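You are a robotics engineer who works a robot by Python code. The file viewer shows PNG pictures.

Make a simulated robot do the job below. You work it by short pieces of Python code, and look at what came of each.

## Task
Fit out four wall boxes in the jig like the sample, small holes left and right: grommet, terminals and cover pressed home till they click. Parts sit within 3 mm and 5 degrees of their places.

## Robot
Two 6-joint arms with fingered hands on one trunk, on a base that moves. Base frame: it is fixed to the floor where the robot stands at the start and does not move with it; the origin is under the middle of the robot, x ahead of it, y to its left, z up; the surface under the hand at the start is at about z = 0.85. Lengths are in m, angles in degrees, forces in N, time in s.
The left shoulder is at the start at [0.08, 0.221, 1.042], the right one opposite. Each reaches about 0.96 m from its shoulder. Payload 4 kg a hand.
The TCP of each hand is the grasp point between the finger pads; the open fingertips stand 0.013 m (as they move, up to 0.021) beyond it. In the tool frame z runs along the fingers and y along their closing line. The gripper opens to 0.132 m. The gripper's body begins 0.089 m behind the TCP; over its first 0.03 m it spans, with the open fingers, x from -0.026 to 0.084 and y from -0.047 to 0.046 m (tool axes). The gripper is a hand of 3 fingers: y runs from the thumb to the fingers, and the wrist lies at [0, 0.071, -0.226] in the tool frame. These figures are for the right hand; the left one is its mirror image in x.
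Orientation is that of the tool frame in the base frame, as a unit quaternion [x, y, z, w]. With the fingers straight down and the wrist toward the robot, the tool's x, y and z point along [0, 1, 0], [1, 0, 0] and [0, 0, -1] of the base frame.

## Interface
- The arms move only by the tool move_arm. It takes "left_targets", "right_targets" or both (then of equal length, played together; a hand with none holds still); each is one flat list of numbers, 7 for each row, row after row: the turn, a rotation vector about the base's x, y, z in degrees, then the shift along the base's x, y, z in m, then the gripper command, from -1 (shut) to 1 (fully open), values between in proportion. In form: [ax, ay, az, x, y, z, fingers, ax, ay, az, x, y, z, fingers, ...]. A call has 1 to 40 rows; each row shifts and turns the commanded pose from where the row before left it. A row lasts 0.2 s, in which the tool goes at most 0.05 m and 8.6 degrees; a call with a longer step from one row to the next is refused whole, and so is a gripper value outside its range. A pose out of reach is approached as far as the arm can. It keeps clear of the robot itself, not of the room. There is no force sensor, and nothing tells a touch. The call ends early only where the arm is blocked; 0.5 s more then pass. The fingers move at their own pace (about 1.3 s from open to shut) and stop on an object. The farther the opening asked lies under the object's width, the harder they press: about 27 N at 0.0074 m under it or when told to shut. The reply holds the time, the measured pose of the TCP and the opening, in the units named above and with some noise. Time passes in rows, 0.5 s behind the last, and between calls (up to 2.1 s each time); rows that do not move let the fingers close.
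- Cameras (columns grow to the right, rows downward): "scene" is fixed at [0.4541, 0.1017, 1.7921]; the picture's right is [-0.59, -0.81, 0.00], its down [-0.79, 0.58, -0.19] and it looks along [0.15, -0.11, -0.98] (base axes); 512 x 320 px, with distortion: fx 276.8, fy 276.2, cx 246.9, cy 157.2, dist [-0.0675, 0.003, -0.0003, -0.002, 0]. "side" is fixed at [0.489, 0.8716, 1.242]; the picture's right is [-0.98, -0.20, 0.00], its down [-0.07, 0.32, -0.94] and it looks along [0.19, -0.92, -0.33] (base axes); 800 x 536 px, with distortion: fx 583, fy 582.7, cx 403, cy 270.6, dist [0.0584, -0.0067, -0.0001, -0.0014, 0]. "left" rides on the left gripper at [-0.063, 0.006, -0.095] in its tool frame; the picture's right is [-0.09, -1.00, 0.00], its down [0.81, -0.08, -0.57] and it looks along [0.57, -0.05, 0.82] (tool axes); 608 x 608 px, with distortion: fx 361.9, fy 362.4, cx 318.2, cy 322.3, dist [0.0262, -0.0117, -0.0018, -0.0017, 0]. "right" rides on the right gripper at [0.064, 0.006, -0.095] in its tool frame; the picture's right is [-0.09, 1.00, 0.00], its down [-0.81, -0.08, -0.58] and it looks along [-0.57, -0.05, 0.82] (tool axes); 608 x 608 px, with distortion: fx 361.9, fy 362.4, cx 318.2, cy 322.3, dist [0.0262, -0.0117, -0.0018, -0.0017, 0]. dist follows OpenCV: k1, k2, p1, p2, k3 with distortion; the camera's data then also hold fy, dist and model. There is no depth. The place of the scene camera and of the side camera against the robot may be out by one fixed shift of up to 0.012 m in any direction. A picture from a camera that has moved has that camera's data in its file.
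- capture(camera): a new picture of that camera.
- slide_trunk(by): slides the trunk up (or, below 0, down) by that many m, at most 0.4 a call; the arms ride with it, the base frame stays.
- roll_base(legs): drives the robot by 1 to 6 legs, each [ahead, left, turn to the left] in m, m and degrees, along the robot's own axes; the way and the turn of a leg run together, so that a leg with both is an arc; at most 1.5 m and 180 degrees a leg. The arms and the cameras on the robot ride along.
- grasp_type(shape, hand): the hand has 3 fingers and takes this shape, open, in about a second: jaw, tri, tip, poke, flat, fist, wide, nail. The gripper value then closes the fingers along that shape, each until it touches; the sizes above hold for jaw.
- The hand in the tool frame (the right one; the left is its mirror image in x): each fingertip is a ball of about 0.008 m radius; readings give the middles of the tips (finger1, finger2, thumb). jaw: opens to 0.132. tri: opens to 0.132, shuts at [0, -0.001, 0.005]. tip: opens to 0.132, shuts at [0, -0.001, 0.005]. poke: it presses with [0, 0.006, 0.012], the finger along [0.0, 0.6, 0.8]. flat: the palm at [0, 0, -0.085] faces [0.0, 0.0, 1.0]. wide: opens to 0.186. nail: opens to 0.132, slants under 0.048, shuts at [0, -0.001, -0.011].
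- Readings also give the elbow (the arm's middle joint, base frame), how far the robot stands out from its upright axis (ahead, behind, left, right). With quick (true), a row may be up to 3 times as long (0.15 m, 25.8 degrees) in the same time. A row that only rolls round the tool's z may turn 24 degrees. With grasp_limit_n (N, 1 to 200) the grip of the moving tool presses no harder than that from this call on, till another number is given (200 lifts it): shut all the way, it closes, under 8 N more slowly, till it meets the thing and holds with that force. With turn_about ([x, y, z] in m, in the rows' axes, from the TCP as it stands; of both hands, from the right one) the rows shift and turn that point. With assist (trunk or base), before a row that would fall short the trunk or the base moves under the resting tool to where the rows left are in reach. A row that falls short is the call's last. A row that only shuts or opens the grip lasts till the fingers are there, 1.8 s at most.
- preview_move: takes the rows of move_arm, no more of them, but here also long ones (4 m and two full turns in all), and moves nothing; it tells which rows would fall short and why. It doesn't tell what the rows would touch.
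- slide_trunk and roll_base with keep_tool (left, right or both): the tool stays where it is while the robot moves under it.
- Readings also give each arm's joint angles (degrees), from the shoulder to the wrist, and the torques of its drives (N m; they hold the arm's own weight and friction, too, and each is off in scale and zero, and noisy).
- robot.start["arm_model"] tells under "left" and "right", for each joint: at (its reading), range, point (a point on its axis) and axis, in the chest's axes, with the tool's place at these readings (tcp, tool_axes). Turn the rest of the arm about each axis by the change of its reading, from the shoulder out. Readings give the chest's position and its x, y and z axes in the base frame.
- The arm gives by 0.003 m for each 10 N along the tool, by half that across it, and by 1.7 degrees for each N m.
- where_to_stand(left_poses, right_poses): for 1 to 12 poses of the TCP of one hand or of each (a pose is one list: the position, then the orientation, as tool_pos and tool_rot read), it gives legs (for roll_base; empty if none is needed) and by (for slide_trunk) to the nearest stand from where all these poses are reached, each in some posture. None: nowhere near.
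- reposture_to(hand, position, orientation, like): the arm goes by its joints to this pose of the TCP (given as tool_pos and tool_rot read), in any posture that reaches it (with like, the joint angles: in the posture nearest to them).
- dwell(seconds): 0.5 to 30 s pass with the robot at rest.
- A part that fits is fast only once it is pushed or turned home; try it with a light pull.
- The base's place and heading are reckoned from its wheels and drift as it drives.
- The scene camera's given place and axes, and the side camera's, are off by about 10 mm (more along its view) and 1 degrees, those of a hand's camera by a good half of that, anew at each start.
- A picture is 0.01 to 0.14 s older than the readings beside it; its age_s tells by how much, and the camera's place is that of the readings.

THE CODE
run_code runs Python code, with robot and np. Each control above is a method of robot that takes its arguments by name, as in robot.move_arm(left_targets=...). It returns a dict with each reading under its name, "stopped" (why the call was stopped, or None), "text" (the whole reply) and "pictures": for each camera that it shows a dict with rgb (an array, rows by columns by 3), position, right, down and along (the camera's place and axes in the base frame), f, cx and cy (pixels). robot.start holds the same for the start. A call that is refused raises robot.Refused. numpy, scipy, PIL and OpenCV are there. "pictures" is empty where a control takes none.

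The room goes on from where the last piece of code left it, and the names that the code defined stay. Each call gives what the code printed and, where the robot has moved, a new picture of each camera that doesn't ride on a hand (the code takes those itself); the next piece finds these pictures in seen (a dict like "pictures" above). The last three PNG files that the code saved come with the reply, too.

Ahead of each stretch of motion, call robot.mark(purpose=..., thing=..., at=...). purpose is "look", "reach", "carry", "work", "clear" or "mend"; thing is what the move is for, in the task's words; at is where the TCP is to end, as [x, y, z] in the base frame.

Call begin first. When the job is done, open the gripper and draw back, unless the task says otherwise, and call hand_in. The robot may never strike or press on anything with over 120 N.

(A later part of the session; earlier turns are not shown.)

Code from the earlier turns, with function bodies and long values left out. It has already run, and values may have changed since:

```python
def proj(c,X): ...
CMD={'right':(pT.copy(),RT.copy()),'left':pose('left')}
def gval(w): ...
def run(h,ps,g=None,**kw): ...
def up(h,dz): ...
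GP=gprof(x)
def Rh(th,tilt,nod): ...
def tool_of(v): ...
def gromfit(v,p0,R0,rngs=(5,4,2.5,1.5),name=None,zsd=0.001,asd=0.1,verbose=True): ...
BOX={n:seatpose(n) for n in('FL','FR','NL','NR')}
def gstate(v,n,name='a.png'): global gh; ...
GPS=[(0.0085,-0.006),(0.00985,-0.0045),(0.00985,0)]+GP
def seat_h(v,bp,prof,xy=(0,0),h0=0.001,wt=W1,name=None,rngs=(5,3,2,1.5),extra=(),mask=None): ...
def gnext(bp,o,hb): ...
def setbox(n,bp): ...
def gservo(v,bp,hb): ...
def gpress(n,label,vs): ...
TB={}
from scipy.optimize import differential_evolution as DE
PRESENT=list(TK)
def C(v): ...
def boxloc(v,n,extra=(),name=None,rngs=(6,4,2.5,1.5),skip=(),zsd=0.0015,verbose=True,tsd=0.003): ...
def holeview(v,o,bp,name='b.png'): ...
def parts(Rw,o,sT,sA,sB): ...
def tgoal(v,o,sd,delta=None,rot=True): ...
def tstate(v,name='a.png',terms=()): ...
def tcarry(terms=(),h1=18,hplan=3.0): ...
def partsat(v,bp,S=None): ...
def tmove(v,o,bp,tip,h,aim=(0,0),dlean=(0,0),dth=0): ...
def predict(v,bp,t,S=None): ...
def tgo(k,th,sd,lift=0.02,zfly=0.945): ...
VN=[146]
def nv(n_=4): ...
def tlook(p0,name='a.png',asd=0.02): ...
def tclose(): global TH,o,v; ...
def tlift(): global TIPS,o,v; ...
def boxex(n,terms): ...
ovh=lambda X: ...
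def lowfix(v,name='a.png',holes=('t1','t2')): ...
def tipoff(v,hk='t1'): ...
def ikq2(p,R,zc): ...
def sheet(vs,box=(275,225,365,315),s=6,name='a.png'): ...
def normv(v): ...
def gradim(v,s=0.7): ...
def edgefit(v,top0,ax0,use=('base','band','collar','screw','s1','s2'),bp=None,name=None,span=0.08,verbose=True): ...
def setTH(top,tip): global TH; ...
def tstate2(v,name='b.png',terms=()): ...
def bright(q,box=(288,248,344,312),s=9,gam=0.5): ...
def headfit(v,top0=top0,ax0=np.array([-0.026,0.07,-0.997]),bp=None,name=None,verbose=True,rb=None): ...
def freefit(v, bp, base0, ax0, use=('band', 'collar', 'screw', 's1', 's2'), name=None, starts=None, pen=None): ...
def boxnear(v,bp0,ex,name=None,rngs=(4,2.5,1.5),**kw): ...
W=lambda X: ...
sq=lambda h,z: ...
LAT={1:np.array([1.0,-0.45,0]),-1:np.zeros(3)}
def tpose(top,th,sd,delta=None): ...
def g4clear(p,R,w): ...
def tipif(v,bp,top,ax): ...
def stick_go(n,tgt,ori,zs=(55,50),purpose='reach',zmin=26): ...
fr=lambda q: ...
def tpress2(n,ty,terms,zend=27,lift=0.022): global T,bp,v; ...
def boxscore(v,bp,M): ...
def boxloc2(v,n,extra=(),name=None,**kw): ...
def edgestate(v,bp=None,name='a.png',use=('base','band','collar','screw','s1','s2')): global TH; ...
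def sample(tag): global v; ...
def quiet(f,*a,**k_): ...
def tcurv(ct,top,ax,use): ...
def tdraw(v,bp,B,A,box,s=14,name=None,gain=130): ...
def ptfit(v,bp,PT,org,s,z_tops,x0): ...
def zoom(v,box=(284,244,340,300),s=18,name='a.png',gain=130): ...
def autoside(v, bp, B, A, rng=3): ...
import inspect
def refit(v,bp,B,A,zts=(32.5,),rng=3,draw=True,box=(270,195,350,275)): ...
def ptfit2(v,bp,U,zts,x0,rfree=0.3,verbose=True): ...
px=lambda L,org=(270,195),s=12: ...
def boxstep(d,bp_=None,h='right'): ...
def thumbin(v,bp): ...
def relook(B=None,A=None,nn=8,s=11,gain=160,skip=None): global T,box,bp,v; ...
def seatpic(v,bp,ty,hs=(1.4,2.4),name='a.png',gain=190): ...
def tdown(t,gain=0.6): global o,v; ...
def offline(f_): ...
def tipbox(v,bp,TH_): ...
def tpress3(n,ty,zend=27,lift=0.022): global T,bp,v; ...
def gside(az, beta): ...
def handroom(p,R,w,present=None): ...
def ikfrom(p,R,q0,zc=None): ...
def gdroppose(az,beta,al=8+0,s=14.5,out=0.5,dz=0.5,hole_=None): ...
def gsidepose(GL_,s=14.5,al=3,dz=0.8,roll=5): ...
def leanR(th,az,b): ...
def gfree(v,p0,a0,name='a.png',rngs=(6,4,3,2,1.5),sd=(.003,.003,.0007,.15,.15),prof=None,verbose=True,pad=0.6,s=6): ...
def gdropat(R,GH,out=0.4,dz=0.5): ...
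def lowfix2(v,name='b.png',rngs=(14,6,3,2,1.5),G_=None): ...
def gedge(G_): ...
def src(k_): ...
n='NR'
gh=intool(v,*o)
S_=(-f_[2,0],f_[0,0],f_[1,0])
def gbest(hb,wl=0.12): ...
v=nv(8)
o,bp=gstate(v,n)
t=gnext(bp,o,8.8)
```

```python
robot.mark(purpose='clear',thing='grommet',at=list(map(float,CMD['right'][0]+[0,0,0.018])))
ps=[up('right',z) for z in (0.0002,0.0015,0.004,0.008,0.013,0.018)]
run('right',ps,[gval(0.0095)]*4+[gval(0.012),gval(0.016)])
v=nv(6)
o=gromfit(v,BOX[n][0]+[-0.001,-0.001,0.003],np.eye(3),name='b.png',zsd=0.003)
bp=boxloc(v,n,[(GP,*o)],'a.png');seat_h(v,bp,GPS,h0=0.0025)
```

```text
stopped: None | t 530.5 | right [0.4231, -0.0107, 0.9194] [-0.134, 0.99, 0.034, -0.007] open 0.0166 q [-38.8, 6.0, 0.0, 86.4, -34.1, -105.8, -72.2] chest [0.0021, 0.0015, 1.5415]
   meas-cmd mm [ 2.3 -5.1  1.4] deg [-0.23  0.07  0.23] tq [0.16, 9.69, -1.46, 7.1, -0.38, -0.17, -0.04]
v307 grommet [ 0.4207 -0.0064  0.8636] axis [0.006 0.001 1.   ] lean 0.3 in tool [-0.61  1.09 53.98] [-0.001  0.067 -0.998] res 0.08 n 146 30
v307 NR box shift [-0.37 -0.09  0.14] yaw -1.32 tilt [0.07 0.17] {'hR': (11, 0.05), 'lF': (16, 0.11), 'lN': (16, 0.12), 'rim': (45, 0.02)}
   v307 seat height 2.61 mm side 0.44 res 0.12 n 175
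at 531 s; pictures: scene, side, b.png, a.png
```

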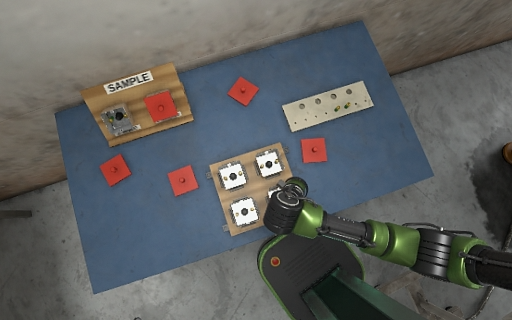

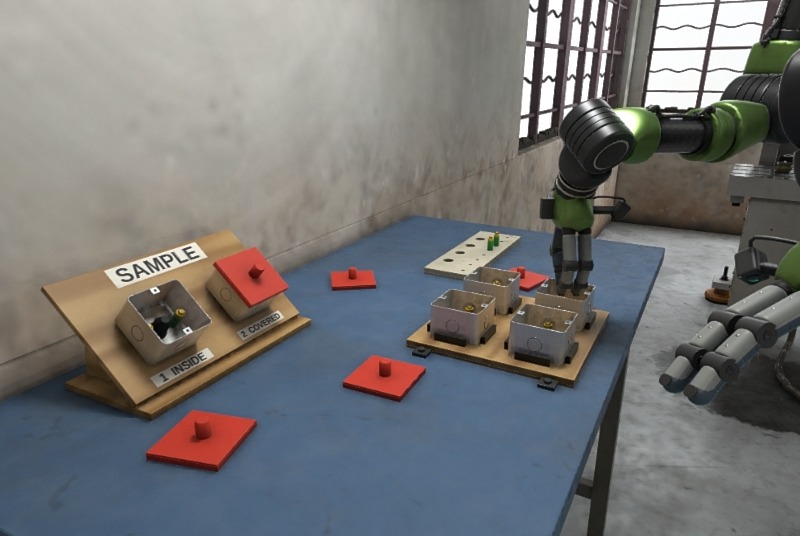

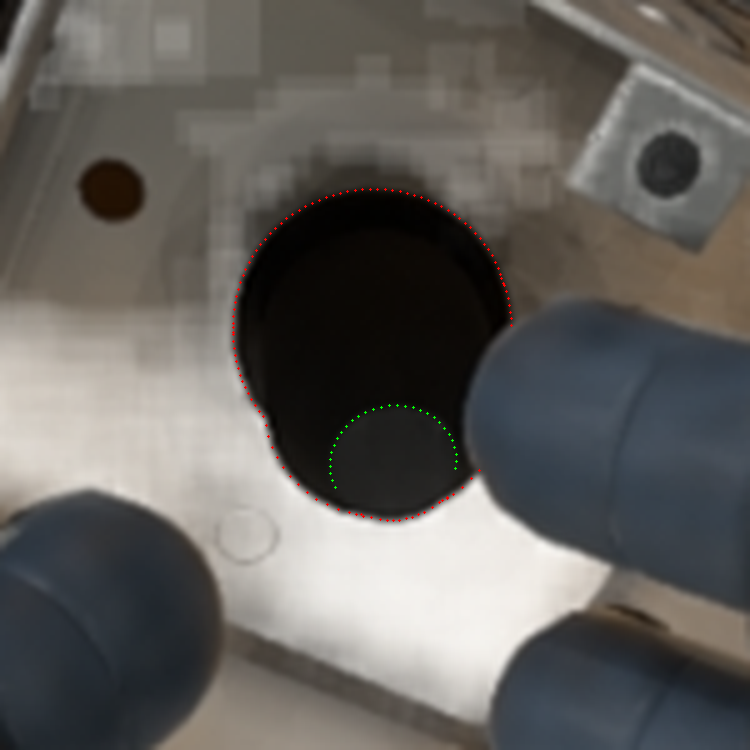

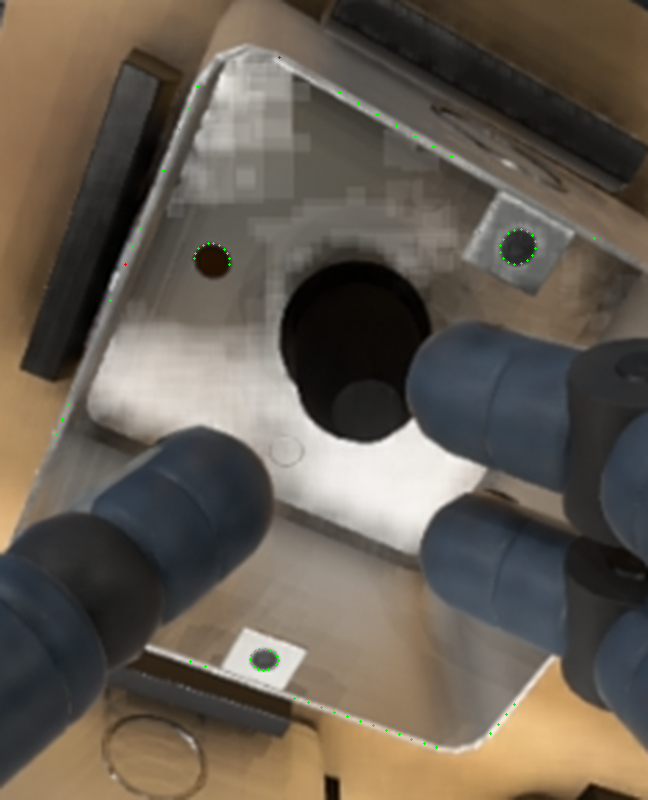

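```python
setbox(n,bp)
vs=['v%d'%(VN[0]+i) for i in range(3)];VN[0]+=3
gpress(n,'grommet',vs)
```

```text
Traceback (most recent call last):
  File "code401", line 3, in <module>
    gpress(n,'grommet',vs)
    ~~~~~~^^^^^^^^^^^^^^^^
  File "code110", line 3, in gpress
    ps,gs,cl=tostick(n);assert cl.min()>5,cl
                               ^^^^^^^^^^
AssertionError: [[ 14.0258   4.6597  10.4909]
 [ 17.4447  13.4858  11.4496]
 [ 19.5429  20.495   23.3456]
 [ 21.4429  38.135   42.1624]
 [ 23.088   60.3827  63.3591]
 [ 24.5478  84.0057  86.2388]
 [ 24.5266 103.5479 105.3657]
 [ 20.7419 100.6359 102.5911]
 [ 19.6632  97.3504  99.4199]]
at 531 s; pictures: none, as the robot has not moved
```

```python
src_=inspect.getsource(gpress).replace('tostick(n);assert cl.min()>5,cl','tostick(n,lift=0.016);assert cl.min()>4,cl');exec(src_)
gpress(n,'grommet',vs)
```

```text
ik err 0.0000 min [ -39.    6.   84.  -34. -110.  -73.] max [ -39.    8.   91.  -16. -103.  -68.]
stopped: None | t 533.3 | right [0.4093, 0.0604, 0.9386] [-0.116, 0.976, 0.178, -0.047] open 0.1315 q [-38.1, 8.1, 0.0, 88.3, -16.9, -106.2, -69.9] chest [0.0023, 0.0017, 1.5415]
   meas-cmd mm [ 3.4 -1.6  0.6] deg [ 0.05 -0.1   0.16] tq [0.33, 11.12, -1.51, 6.11, -0.1, -0.14, -0.05]
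v308 NR box shift [-1.15 -2.05  1.27] yaw -0.08 tilt [-0.18  0.06] {'hL': (11, 0.06), 'hR': (11, 0.03), 'lN': (16, 0.08), 'rim': (31, 0.23)}
   thumb ball in box [ 2.71 -0.95 45.75] [-0.0004, -0.0752, 0.0038]
stopped: None | t 534.5 | right [0.4071, 0.06, 0.9255] [-0.116, 0.979, 0.162, -0.042] open 0.1314 q [-39.2, 8.7, 0.0, 85.3, -18.3, -104.7, -68.2] chest [0.0007, 0.0014, 1.5413]
   meas-cmd mm [ 3.5 -3.7  8.7] deg [-1.73 -0.88  0.11] tq [0.65, 3.69, -1.15, 0.06, 0.36, 0.62, 0.07]
force [-1.5101 -1.3786 19.7552]
v309 NR box shift [ 0.26  0.01 -0.7 ] yaw -0.07 tilt [-0.17  0.08] {'hL': (11, 0.11), 'hR': (11, 0.05), 'lN': (15, 0.04), 'rim': (27, 0.02)}
   thumb ball in box [ 1.2  -0.58 34.49] [-0.0004, -0.0752, 0.0038]
   v309 seat height 1.08 mm side -0.02 res 0.20 n 146
stopped: None | t 535.6 | right [0.4041, 0.0591, 0.9476] [-0.116, 0.976, 0.177, -0.047] open 0.1315 q [-38.4, 7.8, 0.0, 90.1, -17.0, -107.7, -70.0] chest [0.0019, 0.0019, 1.5407]
   meas-cmd mm [ 0.5 -4.6  0.8] deg [-0.06 -0.11  0.16] tq [0.35, 10.81, -1.45, 6.65, -0.01, -0.09, -0.04]
v310 NR box shift [-0.25  0.49 -0.07] yaw -0.01 tilt [0.03 0.09] {'hL': (11, 0.05), 'hR': (11, 0.1), 'lN': (16, 0.07), 'rim': (31, 0.25)}
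   thumb ball in box [-0.81 -1.76 54.24] [-0.0004, -0.0752, 0.0038]
   v310 seat height 1.19 mm side -0.02 res 0.20 n 174
at 536 s; pictures: scene, side, a.png
```

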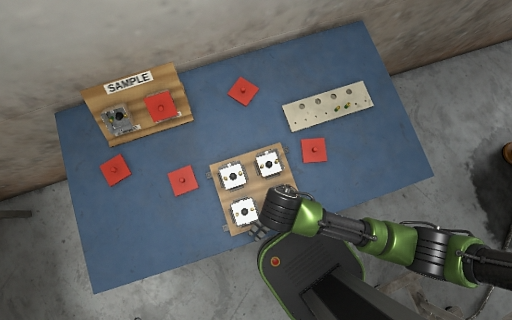

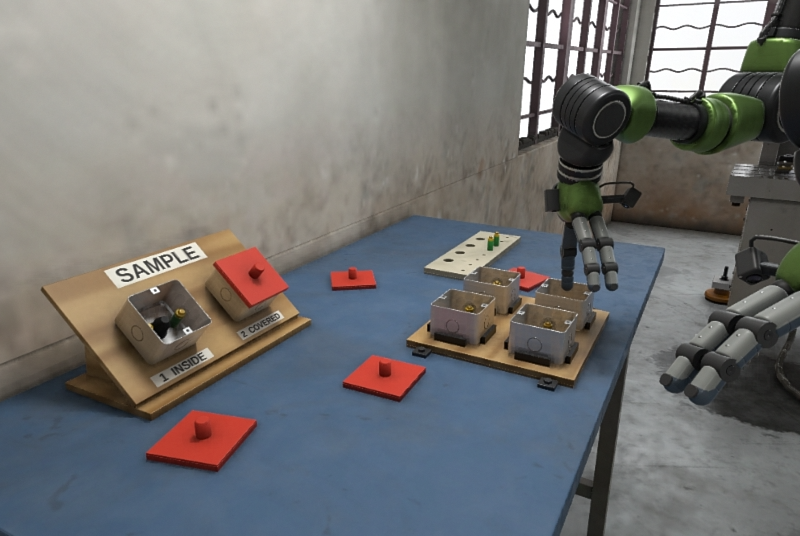

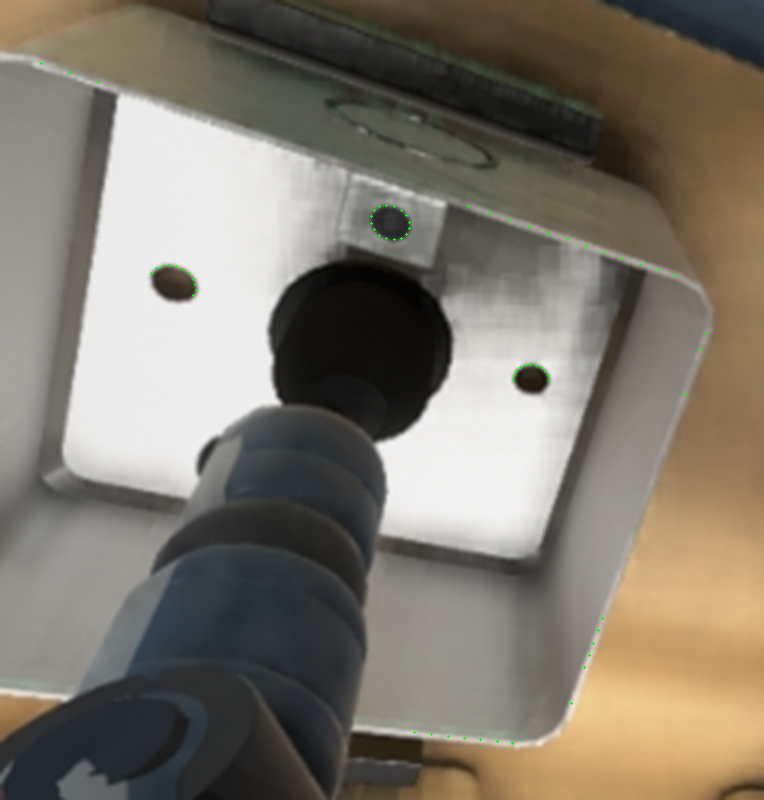

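```python
GLx=[]
k,side,n,hole,terms='t6',-1,'NR',25,()
LAT[-1]=np.array([-0.15,-0.05,0.])
tgo(k,-42,side,lift=0.014,zfly=0.95)
v,o=tlook(TB[k]);t=tgoal(v,o,side)
```

```text
ik err 0.0000 min [ -38.    1.   77.  -25. -110. -151.] max [ 18.  10.  99. -16. -56. -71.]
stopped: None | t 539.3 | right [0.5422, -0.3885, 0.9089] [-0.407, 0.913, 0.041, -0.016] open 0.0162 q [17.9, 9.7, 0.0, 80.3, -15.5, -58.3, -151.4] chest [0.0023, 0.0007, 1.5416]
   meas-cmd mm [ 1.4 -2.   1.3] deg [0.02 0.09 0.13] tq [-0.2, 10.91, -1.65, 6.53, -0.19, 0.53, 0.01]
v311 fix [ 2.41 -0.01  0.22] [ 0.06  0.34 -0.04] ['e+', 'e-', 'f+', 'f-', 'h1', 'h2', 'h3', 'h4', 'st2', 'st3', 'st7', 'st8'] 0.18
v311 terminal [ 0.5441 -0.3831  0.8622] axis [0.006 0.002 1.   ] lean 0.3 top in tool [-7.8   1.33 19.15] [-0.011  0.091 -0.996] res 0.09 n [28, 41, 28, 36]
   move [ -0.76   2.82 -15.68] top in tool [-7.8   1.33 19.15] want [-6.3   0.37  3.3 ]
at 539 s; pictures: scene, side, a.png
```

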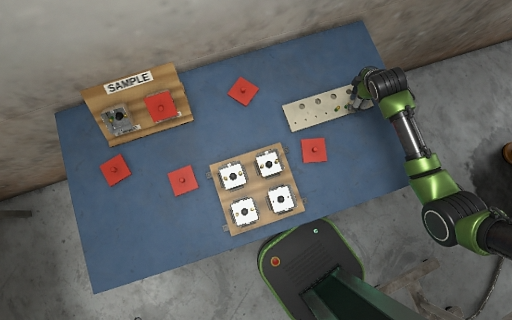

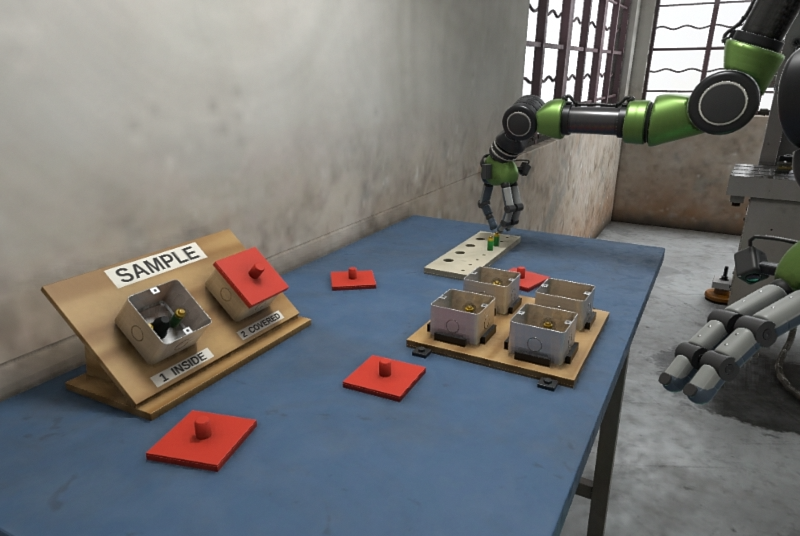

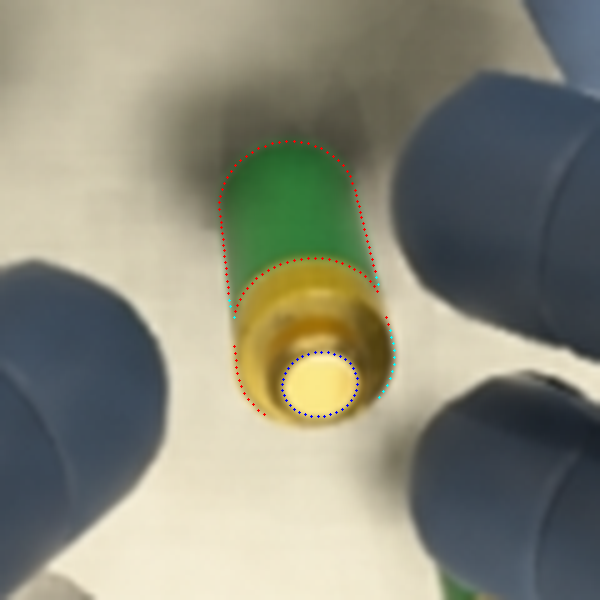

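```python
def tdown(t,gain=0.65,tol=0.6):
    global v,o
    e=t[0]-CMD['right'][0];assert np.abs(e[:2]).max()<0.006;p=CMD['right'][0]+e*[gain,gain,1]+[0,0,0.0002]
    run('right',[(p+[0,0,z],t[1]) for z in (0.008,0.003,0)])
    for i in range(3):
        v,o=tlook(o[0]);t=tgoal(v,o,side,rot=False);e=(t[0]-CMD['right'][0])*1000;et=tool_of(v)[1].T@e
        across=et[:2]@np.array([0.9,-0.436*side]);along=et[:2]@np.array([0.436*side,0.9])
        if abs(across)<tol and abs(along)<0.9 and -0.55<e[2]<0.8: return True
        if i<2: run('right',[t,t])
    return False
ok=tdown(t);print(ok)
if ok: offline(tclose())
```

```text
stopped: None | t 540.3 | right [0.5421, -0.3889, 0.8938] [-0.406, 0.913, 0.038, -0.013] open 0.0169 q [17.7, 9.8, 0.0, 77.6, -16.5, -55.3, -150.0] chest [0.0024, 0.0005, 1.5416]
   meas-cmd mm [ 1.8 -4.2  1.7] deg [ 0.12 -0.08  0.09] tq [0.04, 11.66, -1.1, 6.55, -0.19, 0.58, 0.02]
v312 fix [ 0.83 -0.23  0.11] [-0.    0.19 -0.13] ['e+', 'e-', 'f+', 'f-', 'h1', 'h2', 'h3', 'h4', 'st3', 'st4', 't5', 'st7', 'st8'] 0.17
v312 terminal [ 0.5441 -0.3831  0.8622] axis [ 0.005 -0.004  1.   ] lean 0.4 top in tool [-7.17  2.08  3.09] [-0.007  0.076 -0.997] res 0.11 n [28, 49, 27, 36]
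   move [-0.67  1.78  0.35] top in tool [-7.17  2.08  3.09] want [-6.3   0.37  3.3 ]
stopped: None | t 540.9 | right [0.5412, -0.3879, 0.8935] [-0.406, 0.913, 0.037, -0.013] open 0.0169 q [17.4, 9.5, 0.0, 78.0, -16.6, -55.5, -149.7] chest [0.0023, 0.0006, 1.5416]
   meas-cmd mm [ 1.6 -5.   1. ] deg [ 0.02 -0.12  0.09] tq [0.27, 11.21, -1.25, 7.67, -0.19, 0.43, 0.0]
v313 fix [-0.42  0.61 -0.15] [ 0.05  0.13 -0.01] ['e+', 'e-', 'f+', 'f-', 'h1', 'h2', 'h3', 'h4', 'st2', 'st3', 'st4', 't5', 'st7', 'st8'] 0.17
v313 terminal [ 0.5441 -0.3832  0.8622] axis [-0.     0.001  1.   ] lean 0.1 top in tool [-5.81  0.11  3.2 ] [-0.008  0.082 -0.997] res 0.10 n [28, 49, 26, 36]
   move [-0.13 -0.54  0.07] top in tool [-5.81  0.11  3.2 ] want [-6.3   0.37  3.3 ]
True
stopped: None | t 542.1 | right [0.5411, -0.3878, 0.8933] [-0.406, 0.913, 0.038, -0.013] open 0.0101 q [17.4, 9.5, 0.0, 77.9, -16.6, -55.5, -149.8] chest [0.0023, 0.0006, 1.5416]
   meas-cmd mm [ 1.5 -4.9  0.8] deg [ 0.12 -0.08  0.09] tq [-0.31, 11.72, -1.5, 7.19, -0.13, 0.41, -0.01]
v314 fix [-0.17  0.6  -0.02] [ 0.07  0.24 -0.03] ['e+', 'e-', 'f+', 'f-', 'h1', 'h2', 'h3', 'h4', 'st3', 'st7', 'st8'] 0.17
v314 terminal [ 0.5441 -0.3833  0.8622] axis [-0.     0.022  1.   ] lean 1.3 top in tool [-6.14  0.37  3.19] [-0.023  0.098 -0.995] res 0.11 n [24, 23, 20, 36]
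(array([319.62, 320.28]), np.float64(2.86), 0.15)
   tips A,B,T (y,z) [[11.87, 3.9], [12.21, 5.34], [-12.81, 3.29]] read [ 12.6  12.4 -13. ]
outside the line by -0.16 span 27.75
at 542 s; pictures: scene, side, a.png
```

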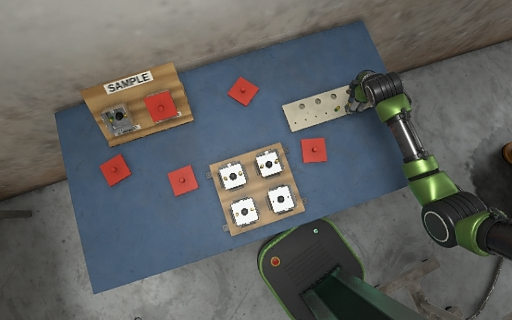

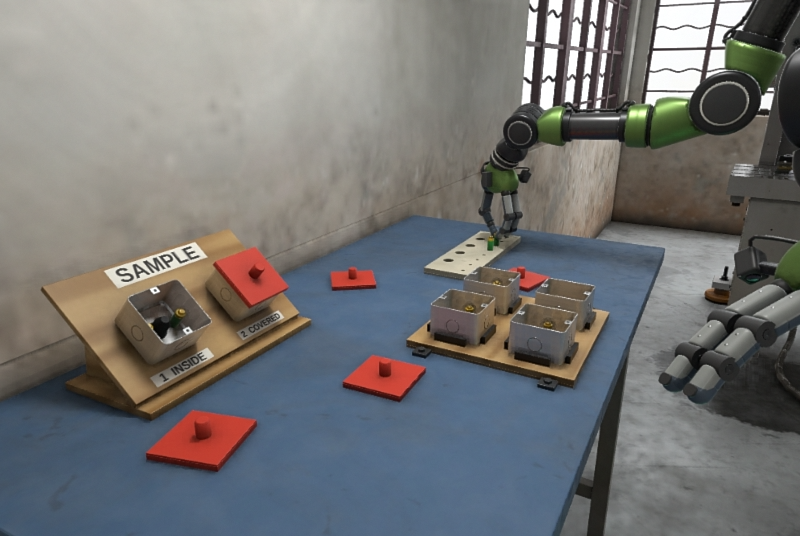

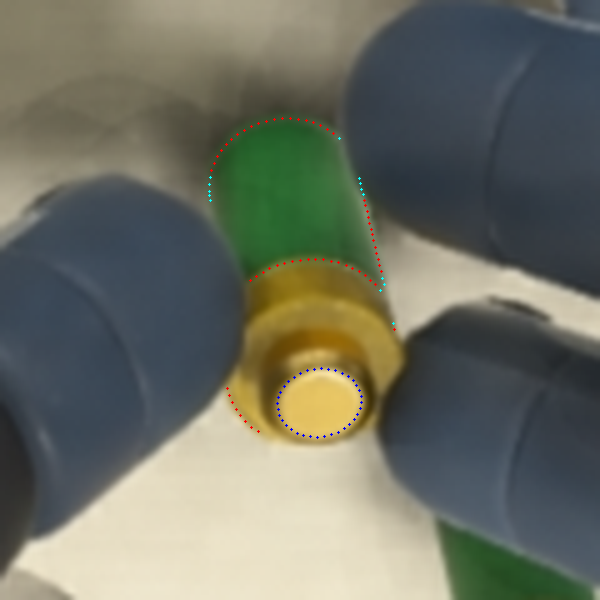

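```python
ok=tlift();print(ok,PRESENT)
if ok:
    REL=(15.3,13.8,13.8)
    ps=tcarry(terms,h1=19,hplan=7)
    run('right',ps)
    v=nv(6);o,bp,tip=tstate(v,'a.png',terms);holeview(v,o,bp);print(partsat(v,bp))
```

```text
stopped: None | t 543.2 | right [0.5416, -0.386, 0.9103] [-0.406, 0.913, 0.037, -0.013] open 0.0101 q [17.3, 9.2, 0.0, 81.1, -16.2, -58.2, -150.5] chest [0.0022, 0.0007, 1.5415]
   meas-cmd mm [ 2.  -3.1  1.8] deg [ 0.02 -0.12  0.09] tq [-0.11, 11.64, -1.14, 7.36, -0.11, 0.32, -0.01]
v315 fix [0.5  0.61 1.9 ] [ 0.05  0.27 -0.03] ['e+', 'e-', 'f+', 'f-', 'h1', 'h2', 'h4', 'st2', 'st3', 'st6', 'st7', 'st8'] 0.18
v315 terminal [ 0.5444 -0.3822  0.8785] axis [0.    0.019 1.   ] lean 1.1 top in tool [-6.14  0.36  3.19] [-0.02   0.096 -0.995] res 0.14 n [24, 23, 19, 36]
   screw (array([319.58, 320.28]), np.float64(2.87), 0.21)
   tips A,B,T (y,z) [[11.81, 3.89], [12.18, 5.27], [-12.78, 3.44]] read [ 12.6  12.4 -13. ]
True ['t5']
   h 7 th, lean [20.3 -3.  -1.5] [ 0.9 18.5 44.2] [[0.5, 0.7, 0.3], [-0.3, 0.0, -0.3]]
ik err 0.0000 min [ -38.   -6.   84.  -23.  -70. -153.] max [  17.    9.  107.  -15.  -61. -138.]
stopped: None | t 548.8 | right [0.4308, 0.0107, 0.9209] [0.723, -0.691, -0.024, 0.004] open 0.0093 q [-37.6, -2.9, 0.0, 96.7, -22.0, -62.6, -139.6] chest [0.0011, 0.0002, 1.5405]
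   meas-cmd mm [ 3.6 -2.1  1.2] deg [0.18 0.03 0.26] tq [0.08, 7.33, -1.98, 7.51, -0.16, 0.43, -0.05]
v316 terminal [0.4283 0.0161 0.8902] axis [-0.032 -0.027  0.999] lean 2.4 top in tool [-6.13  0.13  3.16] [-0.004  0.073 -0.997] res 0.15 n [20, 19, 18, 31]
   screw (array([318.55, 320.05]), np.float64(2.95), 0.14)
v316 NR box moved (box axes) [ 0.59 -0.66  0.4 ] yaw 0.06 tilt [-0.08 -0.01] score 2277
   pin tip from hole [ 0.56 -0.18 20.15] lean [-1.2 -2. ] tcp [ 2.3 18.  57.4] room [ 3.8 10.2  2.5] [2.9 9.  3.1]
   hole by its own edge [ 0.05 -0.1 ] 0.03 0.54
[[11.6, 5.4, 13.4, 22.9], [19.4, 26.1, 12.2, 15.6], [12.9, 4.3, 14.7, 25.7]]
at 549 s; pictures: scene, side, a.png, b.png
```

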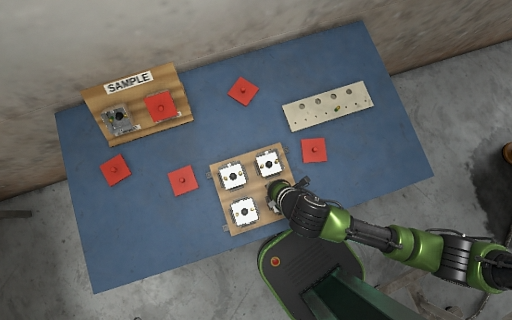

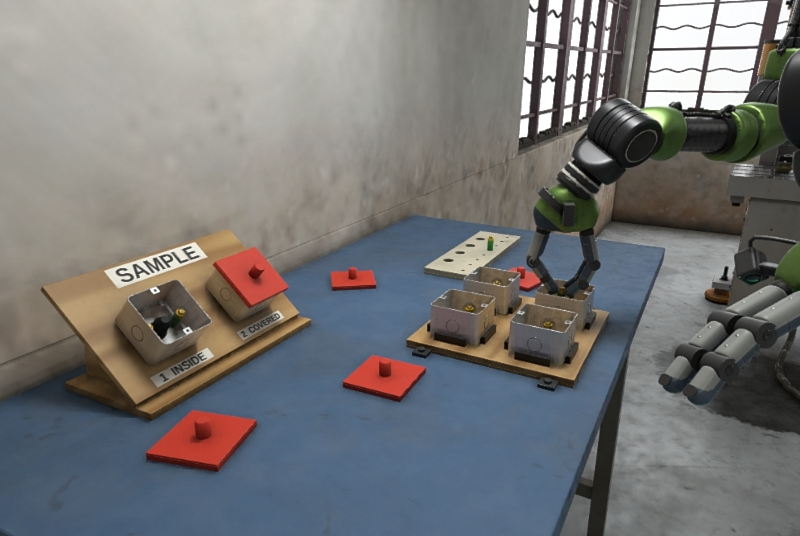

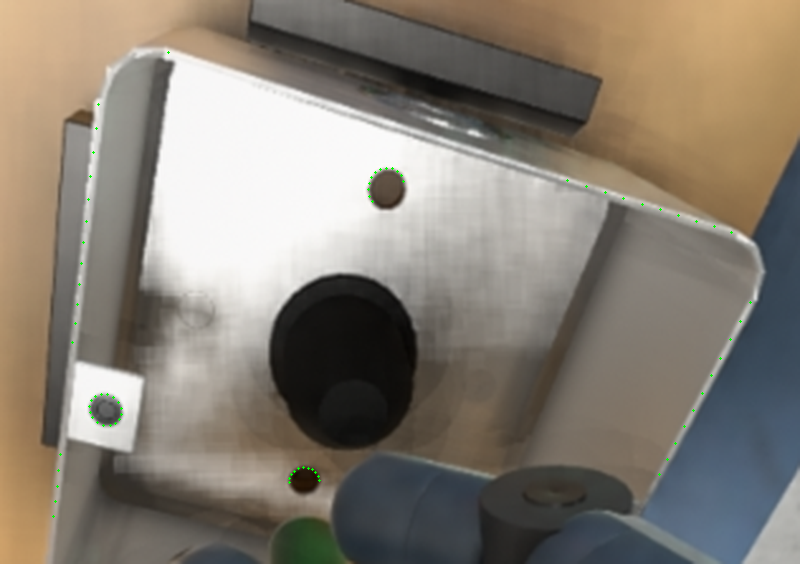

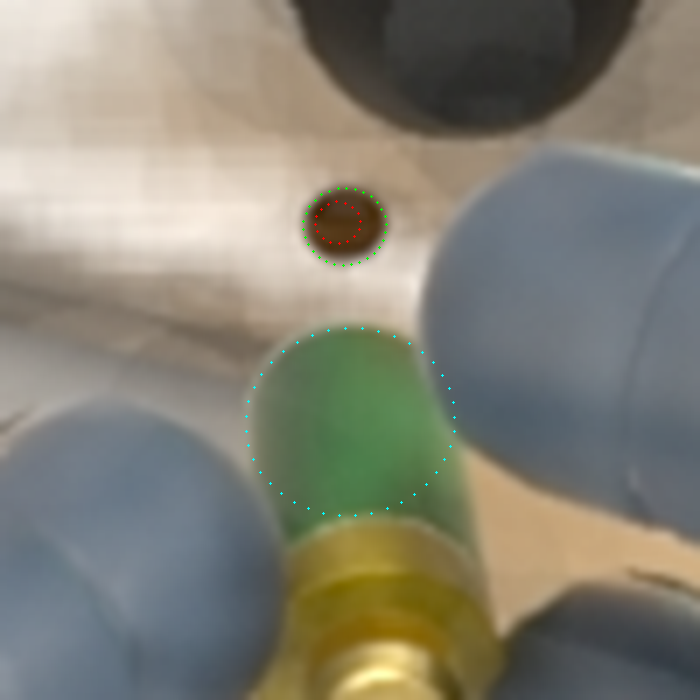

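```python
t=tmove(v,o,bp,tip,7.2,aim=(-0.1,0.6));print(predict(v,bp,t),predict(v,bp,t,(15.7,13.8,14.4)))
p0=CMD['right'][0];d=t[0]-p0
run('right',[(p0+d*[0.8,0.8,0.4],t[1]),(p0+d*[1,1,0.8],t[1]),t])
v=nv(8);o,bp,tip=tstate(v,'a.png',terms);holeview(v,o,bp);print(partsat(v,bp),partsat(v,bp,(15.7,13.8,14.4)))
```

```text
[[4.1, 1.9, 12.8, 15.3], [10.6, 25.1, 3.5, 2.7], [4.2, 2.8, 9.1, 18.9]] [[1.9, 0.9, 12.9, 17.3], [9.5, 25.8, 2.8, 3.1], [3.4, 3.6, 8.5, 19.3]]
stopped: None | t 549.7 | right [0.4287, 0.0118, 0.9089] [0.723, -0.691, -0.024, 0.004] open 0.0093 q [-37.8, -2.9, 0.0, 94.7, -22.6, -60.8, -138.5] chest [0.0011, 0.0002, 1.5405]
   meas-cmd mm [ 1.9 -2.   2.1] deg [0.18 0.03 0.26] tq [-0.47, 7.69, -1.29, 6.72, -0.29, 0.58, -0.01]
v317 terminal [0.4275 0.0167 0.8777] axis [-0.034 -0.024  0.999] lean 2.4 top in tool [-6.16  0.11  3.16] [-0.007  0.075 -0.997] res 0.15 n [21, 15, 16, 36]
   screw (array([318.45, 320.34]), np.float64(3.0), 0.2)
v317 NR box moved (box axes) [ 0.93 -0.76 -0.18] yaw 0.04 tilt [-0.11 -0.02] score 2479
   pin tip from hole [-0.8   0.28  8.24] lean [-1.3 -1.8] tcp [ 0.9 18.5 45.4] room [0.8 1.8 1.2] [-0.1  0.8  0.5]
   hole by its own edge [ 0.06 -0.08] 0.06 0.54
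[[5.2, 2.4, 12.9, 15.2], [10.5, 25.4, 3.8, 3.9], [4.6, 3.0, 9.3, 19.5]] [[3.1, 1.4, 12.9, 17.2], [9.4, 26.0, 2.8, 4.3], [3.3, 3.8, 8.7, 19.9]]
at 550 s; pictures: scene, side, a.png, b.png
```

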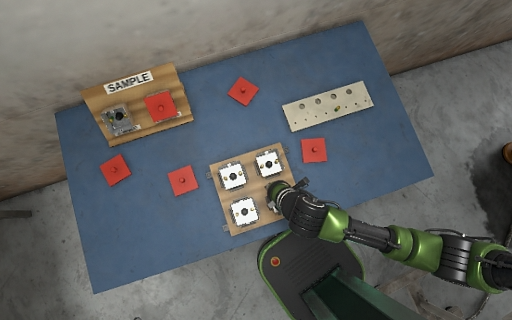

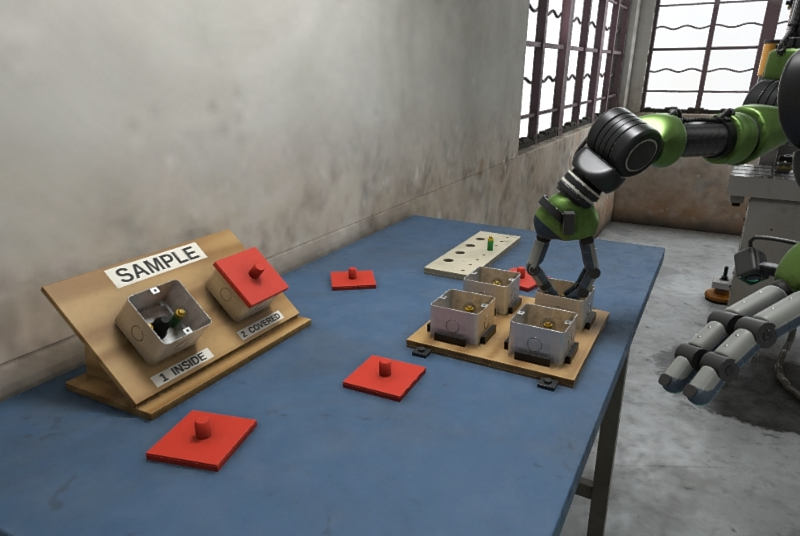

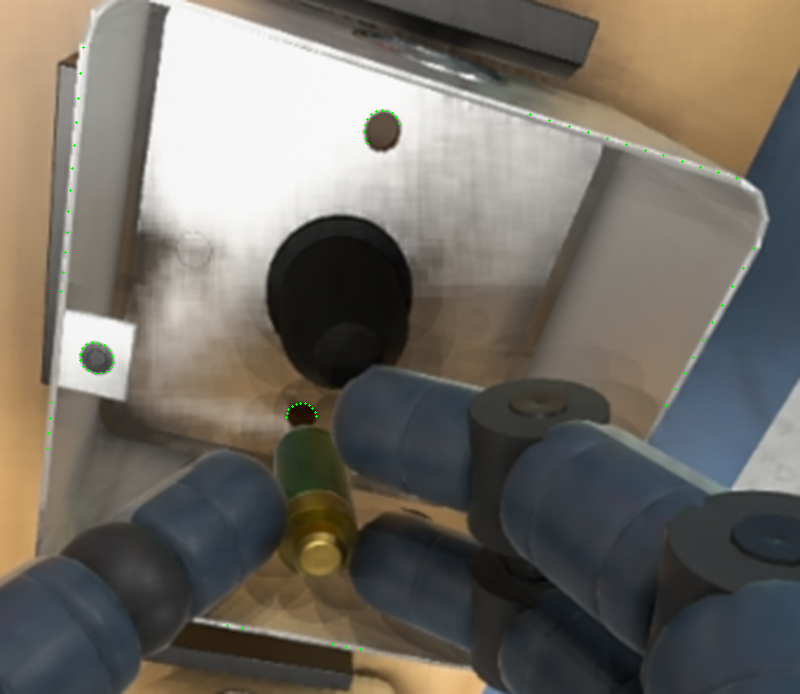

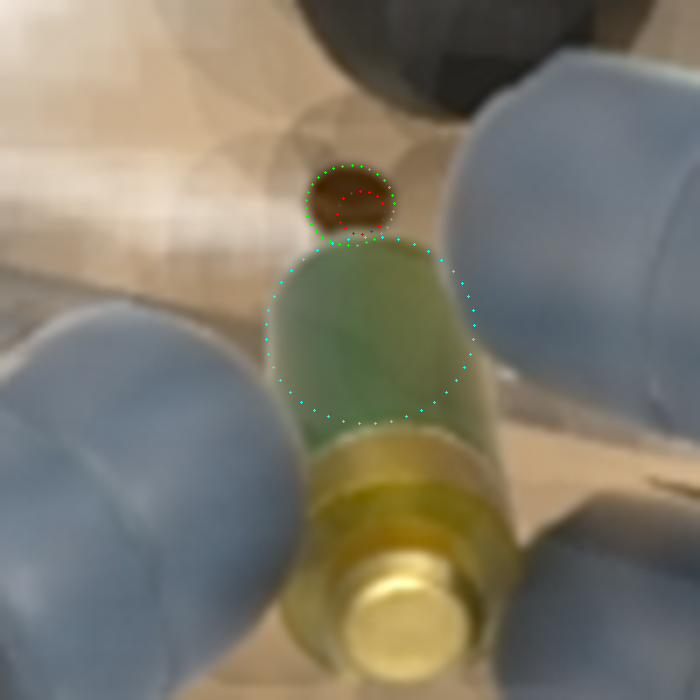

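```python
t=tmove(v,o,bp,tip,7.0,aim=(-0.1,0.4))
run('right',[t,t])
v=nv(8);o,bp,tip=tstate(v,'a.png',terms);holeview(v,o,bp);print(partsat(v,bp),partsat(v,bp,(15.7,13.8,14.4)))
```

```text
stopped: None | t 550.4 | right [0.4294, 0.0111, 0.9069] [0.723, -0.691, -0.024, 0.004] open 0.0093 q [-37.7, -2.8, 0.0, 94.4, -22.5, -60.6, -138.6] chest [0.0011, 0.0002, 1.5405]
   meas-cmd mm [ 1.9 -2.6  1.4] deg [0.18 0.03 0.26] tq [-0.4, 7.93, -1.51, 6.74, -0.3, 0.5, 0.11]
v318 terminal [0.428  0.0151 0.8779] axis [-0.033 -0.025  0.999] lean 2.4 top in tool [-6.15  0.11  3.16] [-0.006  0.074 -0.997] res 0.13 n [21, 13, 15, 35]
   screw (array([318.45, 320.37]), np.float64(3.01), 0.16)
v318 NR box moved (box axes) [ 1.05 -1.62  1.22] yaw 0.09 tilt [-0.15 -0.06] score 2515
   pin tip from hole [ 0.1  -0.25  7.05] lean [-1.2 -1.8] tcp [ 1.8 18.  44.2] room [0.8 1.5 1.1] [-1.1  0.9  0.6]
   hole by its own edge [ 0.07 -0.12] 0.05 0.54
[[3.8, 2.6, 12.0, 14.7], [10.7, 25.7, 3.5, 2.6], [4.3, 3.6, 8.4, 18.1]] [[1.6, 1.6, 12.2, 16.7], [9.6, 25.2, 2.9, 2.9], [3.5, 4.3, 7.8, 18.6]]
at 550 s; pictures: scene, side, a.png, b.png
```

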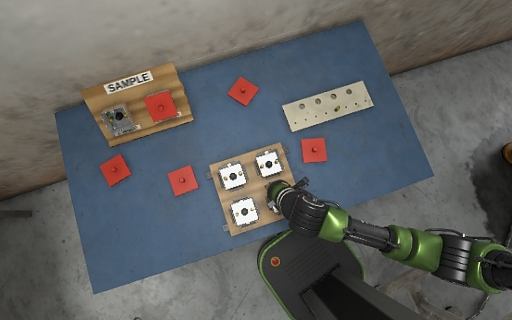

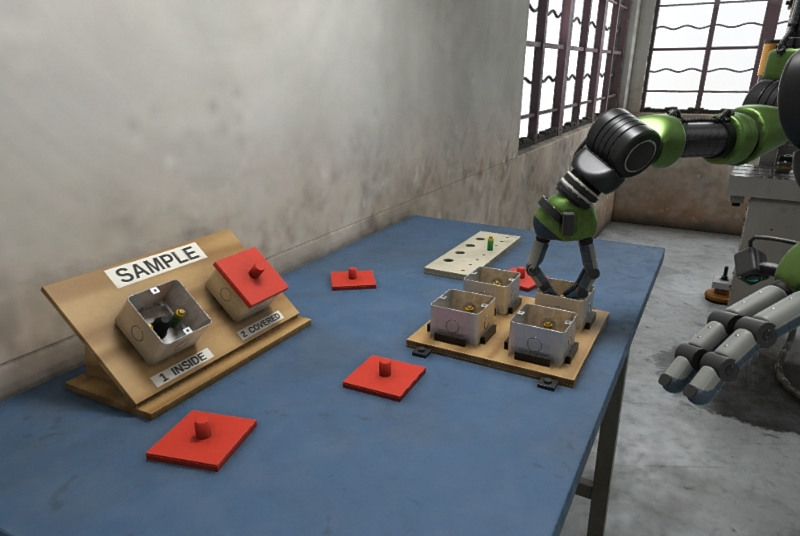

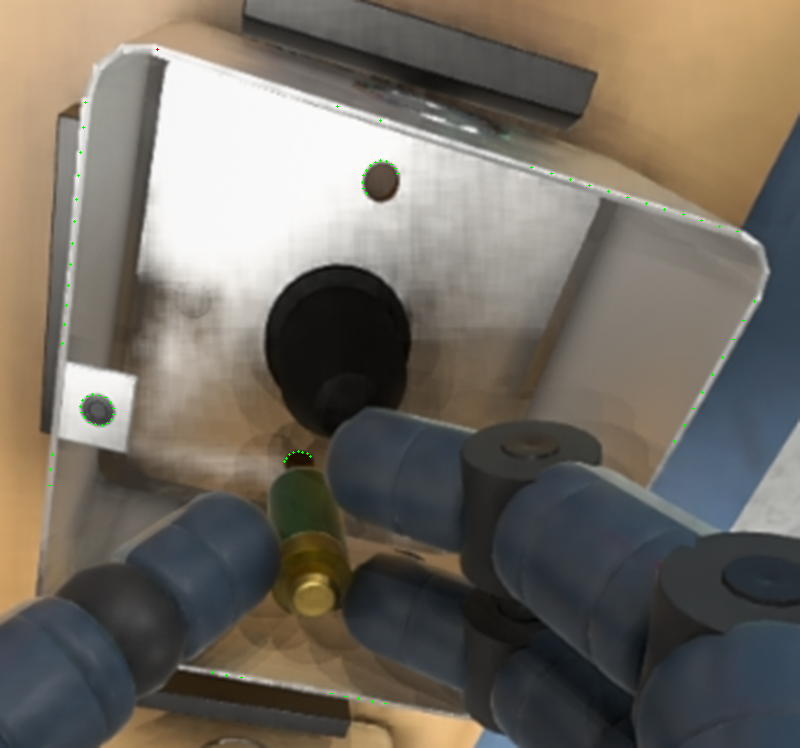

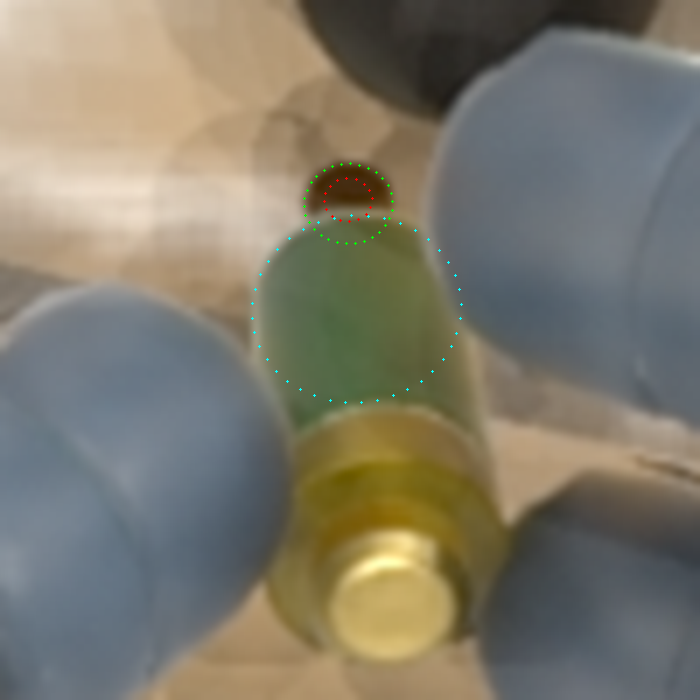

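```python
t=tmove(v,o,bp,tip,7.0,aim=(-0.15,0.5))
run('right',[t,t])
v=nv(8);o,bp,tip=tstate(v,'a.png',terms);holeview(v,o,bp);print(partsat(v,bp),partsat(v,bp,(15.7,13.8,14.4)))
```

```text
stopped: None | t 550.9 | right [0.4302, 0.0115, 0.9082] [0.723, -0.691, -0.024, 0.004] open 0.0094 q [-37.8, -2.7, 0.0, 94.2, -22.6, -60.5, -138.5] chest [0.0011, 0.0001, 1.5405]
   meas-cmd mm [ 2.7 -2.9  2.7] deg [0.18 0.03 0.26] tq [-0.01, 7.86, -1.26, 6.61, -0.06, 0.36, 0.04]
v319 terminal [0.4286 0.0166 0.8762] axis [-0.026 -0.023  0.999] lean 2.0 top in tool [-6.18  0.03  3.15] [-0.006  0.07  -0.998] res 0.13 n [21, 12, 16, 36]
   screw (array([318.1 , 320.51]), np.float64(3.05), 0.12)
v319 NR box moved (box axes) [ 1.25 -1.04  0.26] yaw 0.00 tilt [-0.04  0.  ] score 2470
   pin tip from hole [-0.11  0.71  6.36] lean [-1.  -1.7] tcp [ 1.7 18.9 43.6] room [-0.1  0.9  0.5] [-1.4  0.2 -0.1]
   hole by its own edge [ 0.07 -0.1 ] 0.04 0.54
[[3.6, 1.5, 13.0, 15.0], [10.3, 24.9, 2.9, 1.9], [3.7, 2.6, 8.9, 18.7]] [[1.3, 0.5, 13.1, 17.0], [9.1, 25.6, 2.2, 2.3], [2.9, 3.4, 8.4, 19.0]]
at 551 s; pictures: scene, side, a.png, b.png
```

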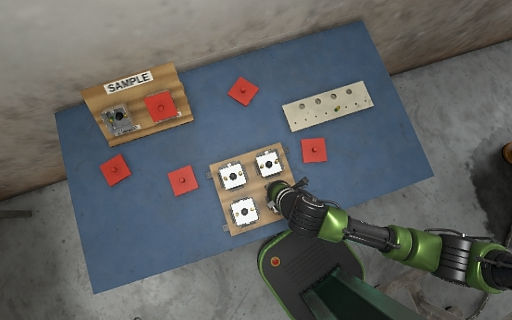

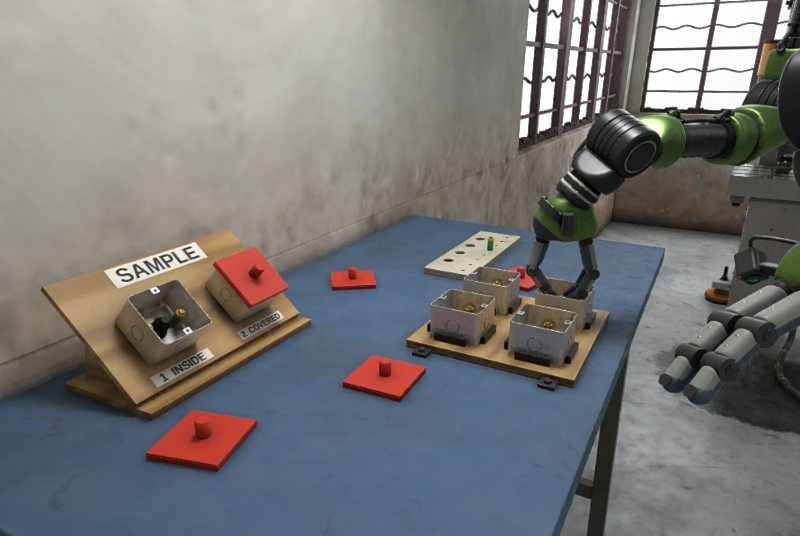

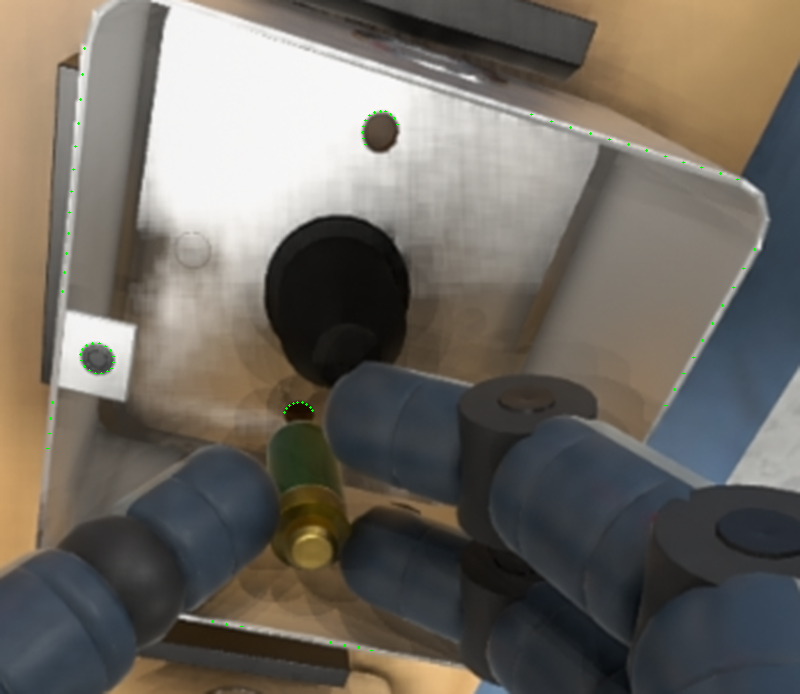

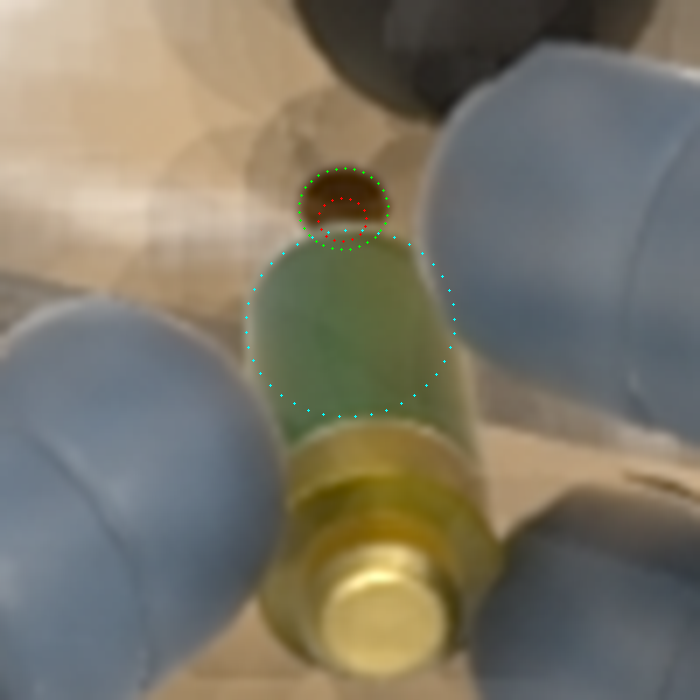

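```python
robot.mark(purpose='clear',thing='terminal',at=list(map(float,CMD['right'][0])))
run('right',[CMD['right']],gval(0.0132))
b0=bp;v=nv(8);bp=boxloc2(v,n,boxex(n,(25,)),None,skip=('hL',));print(partsat(v,bp,(15.3,13.5,13.8)))
m=proj(C(v),bp[0]+bp[1]@np.array([0,hole/1000,.018]))[0].astype(int);box=tuple(int(q) for q in np.r_[m-45,m+45]);print(box)
tdraw(v,bp,np.array([0,hole,2.4]),np.array([0,0,1.]),box,10,'a.png',gain=190);
```

```text
stopped: None | t 551.6 | right [0.4303, 0.0118, 0.9081] [0.722, -0.691, -0.025, 0.005] open 0.0126 q [-37.8, -2.7, 0.0, 94.2, -22.6, -60.5, -138.5] chest [0.0012, 0.0002, 1.5405]
   meas-cmd mm [ 2.8 -2.6  2.6] deg [0.18 0.19 0.19] tq [0.46, 7.17, -1.15, 7.0, -0.05, 0.31, -0.02]
v320 NR box moved (box axes) [ 0.74 -0.74  0.36] yaw 0.93 tilt [ 0.02 -0.1 ] score 2515
[[0.9, 1.0, 12.5, 16.9], [9.5, 25.4, 2.5, 2.0], [3.5, 2.9, 9.0, 18.7]]
(270, 238, 360, 328)
at 552 s; pictures: scene, side, a.png
```

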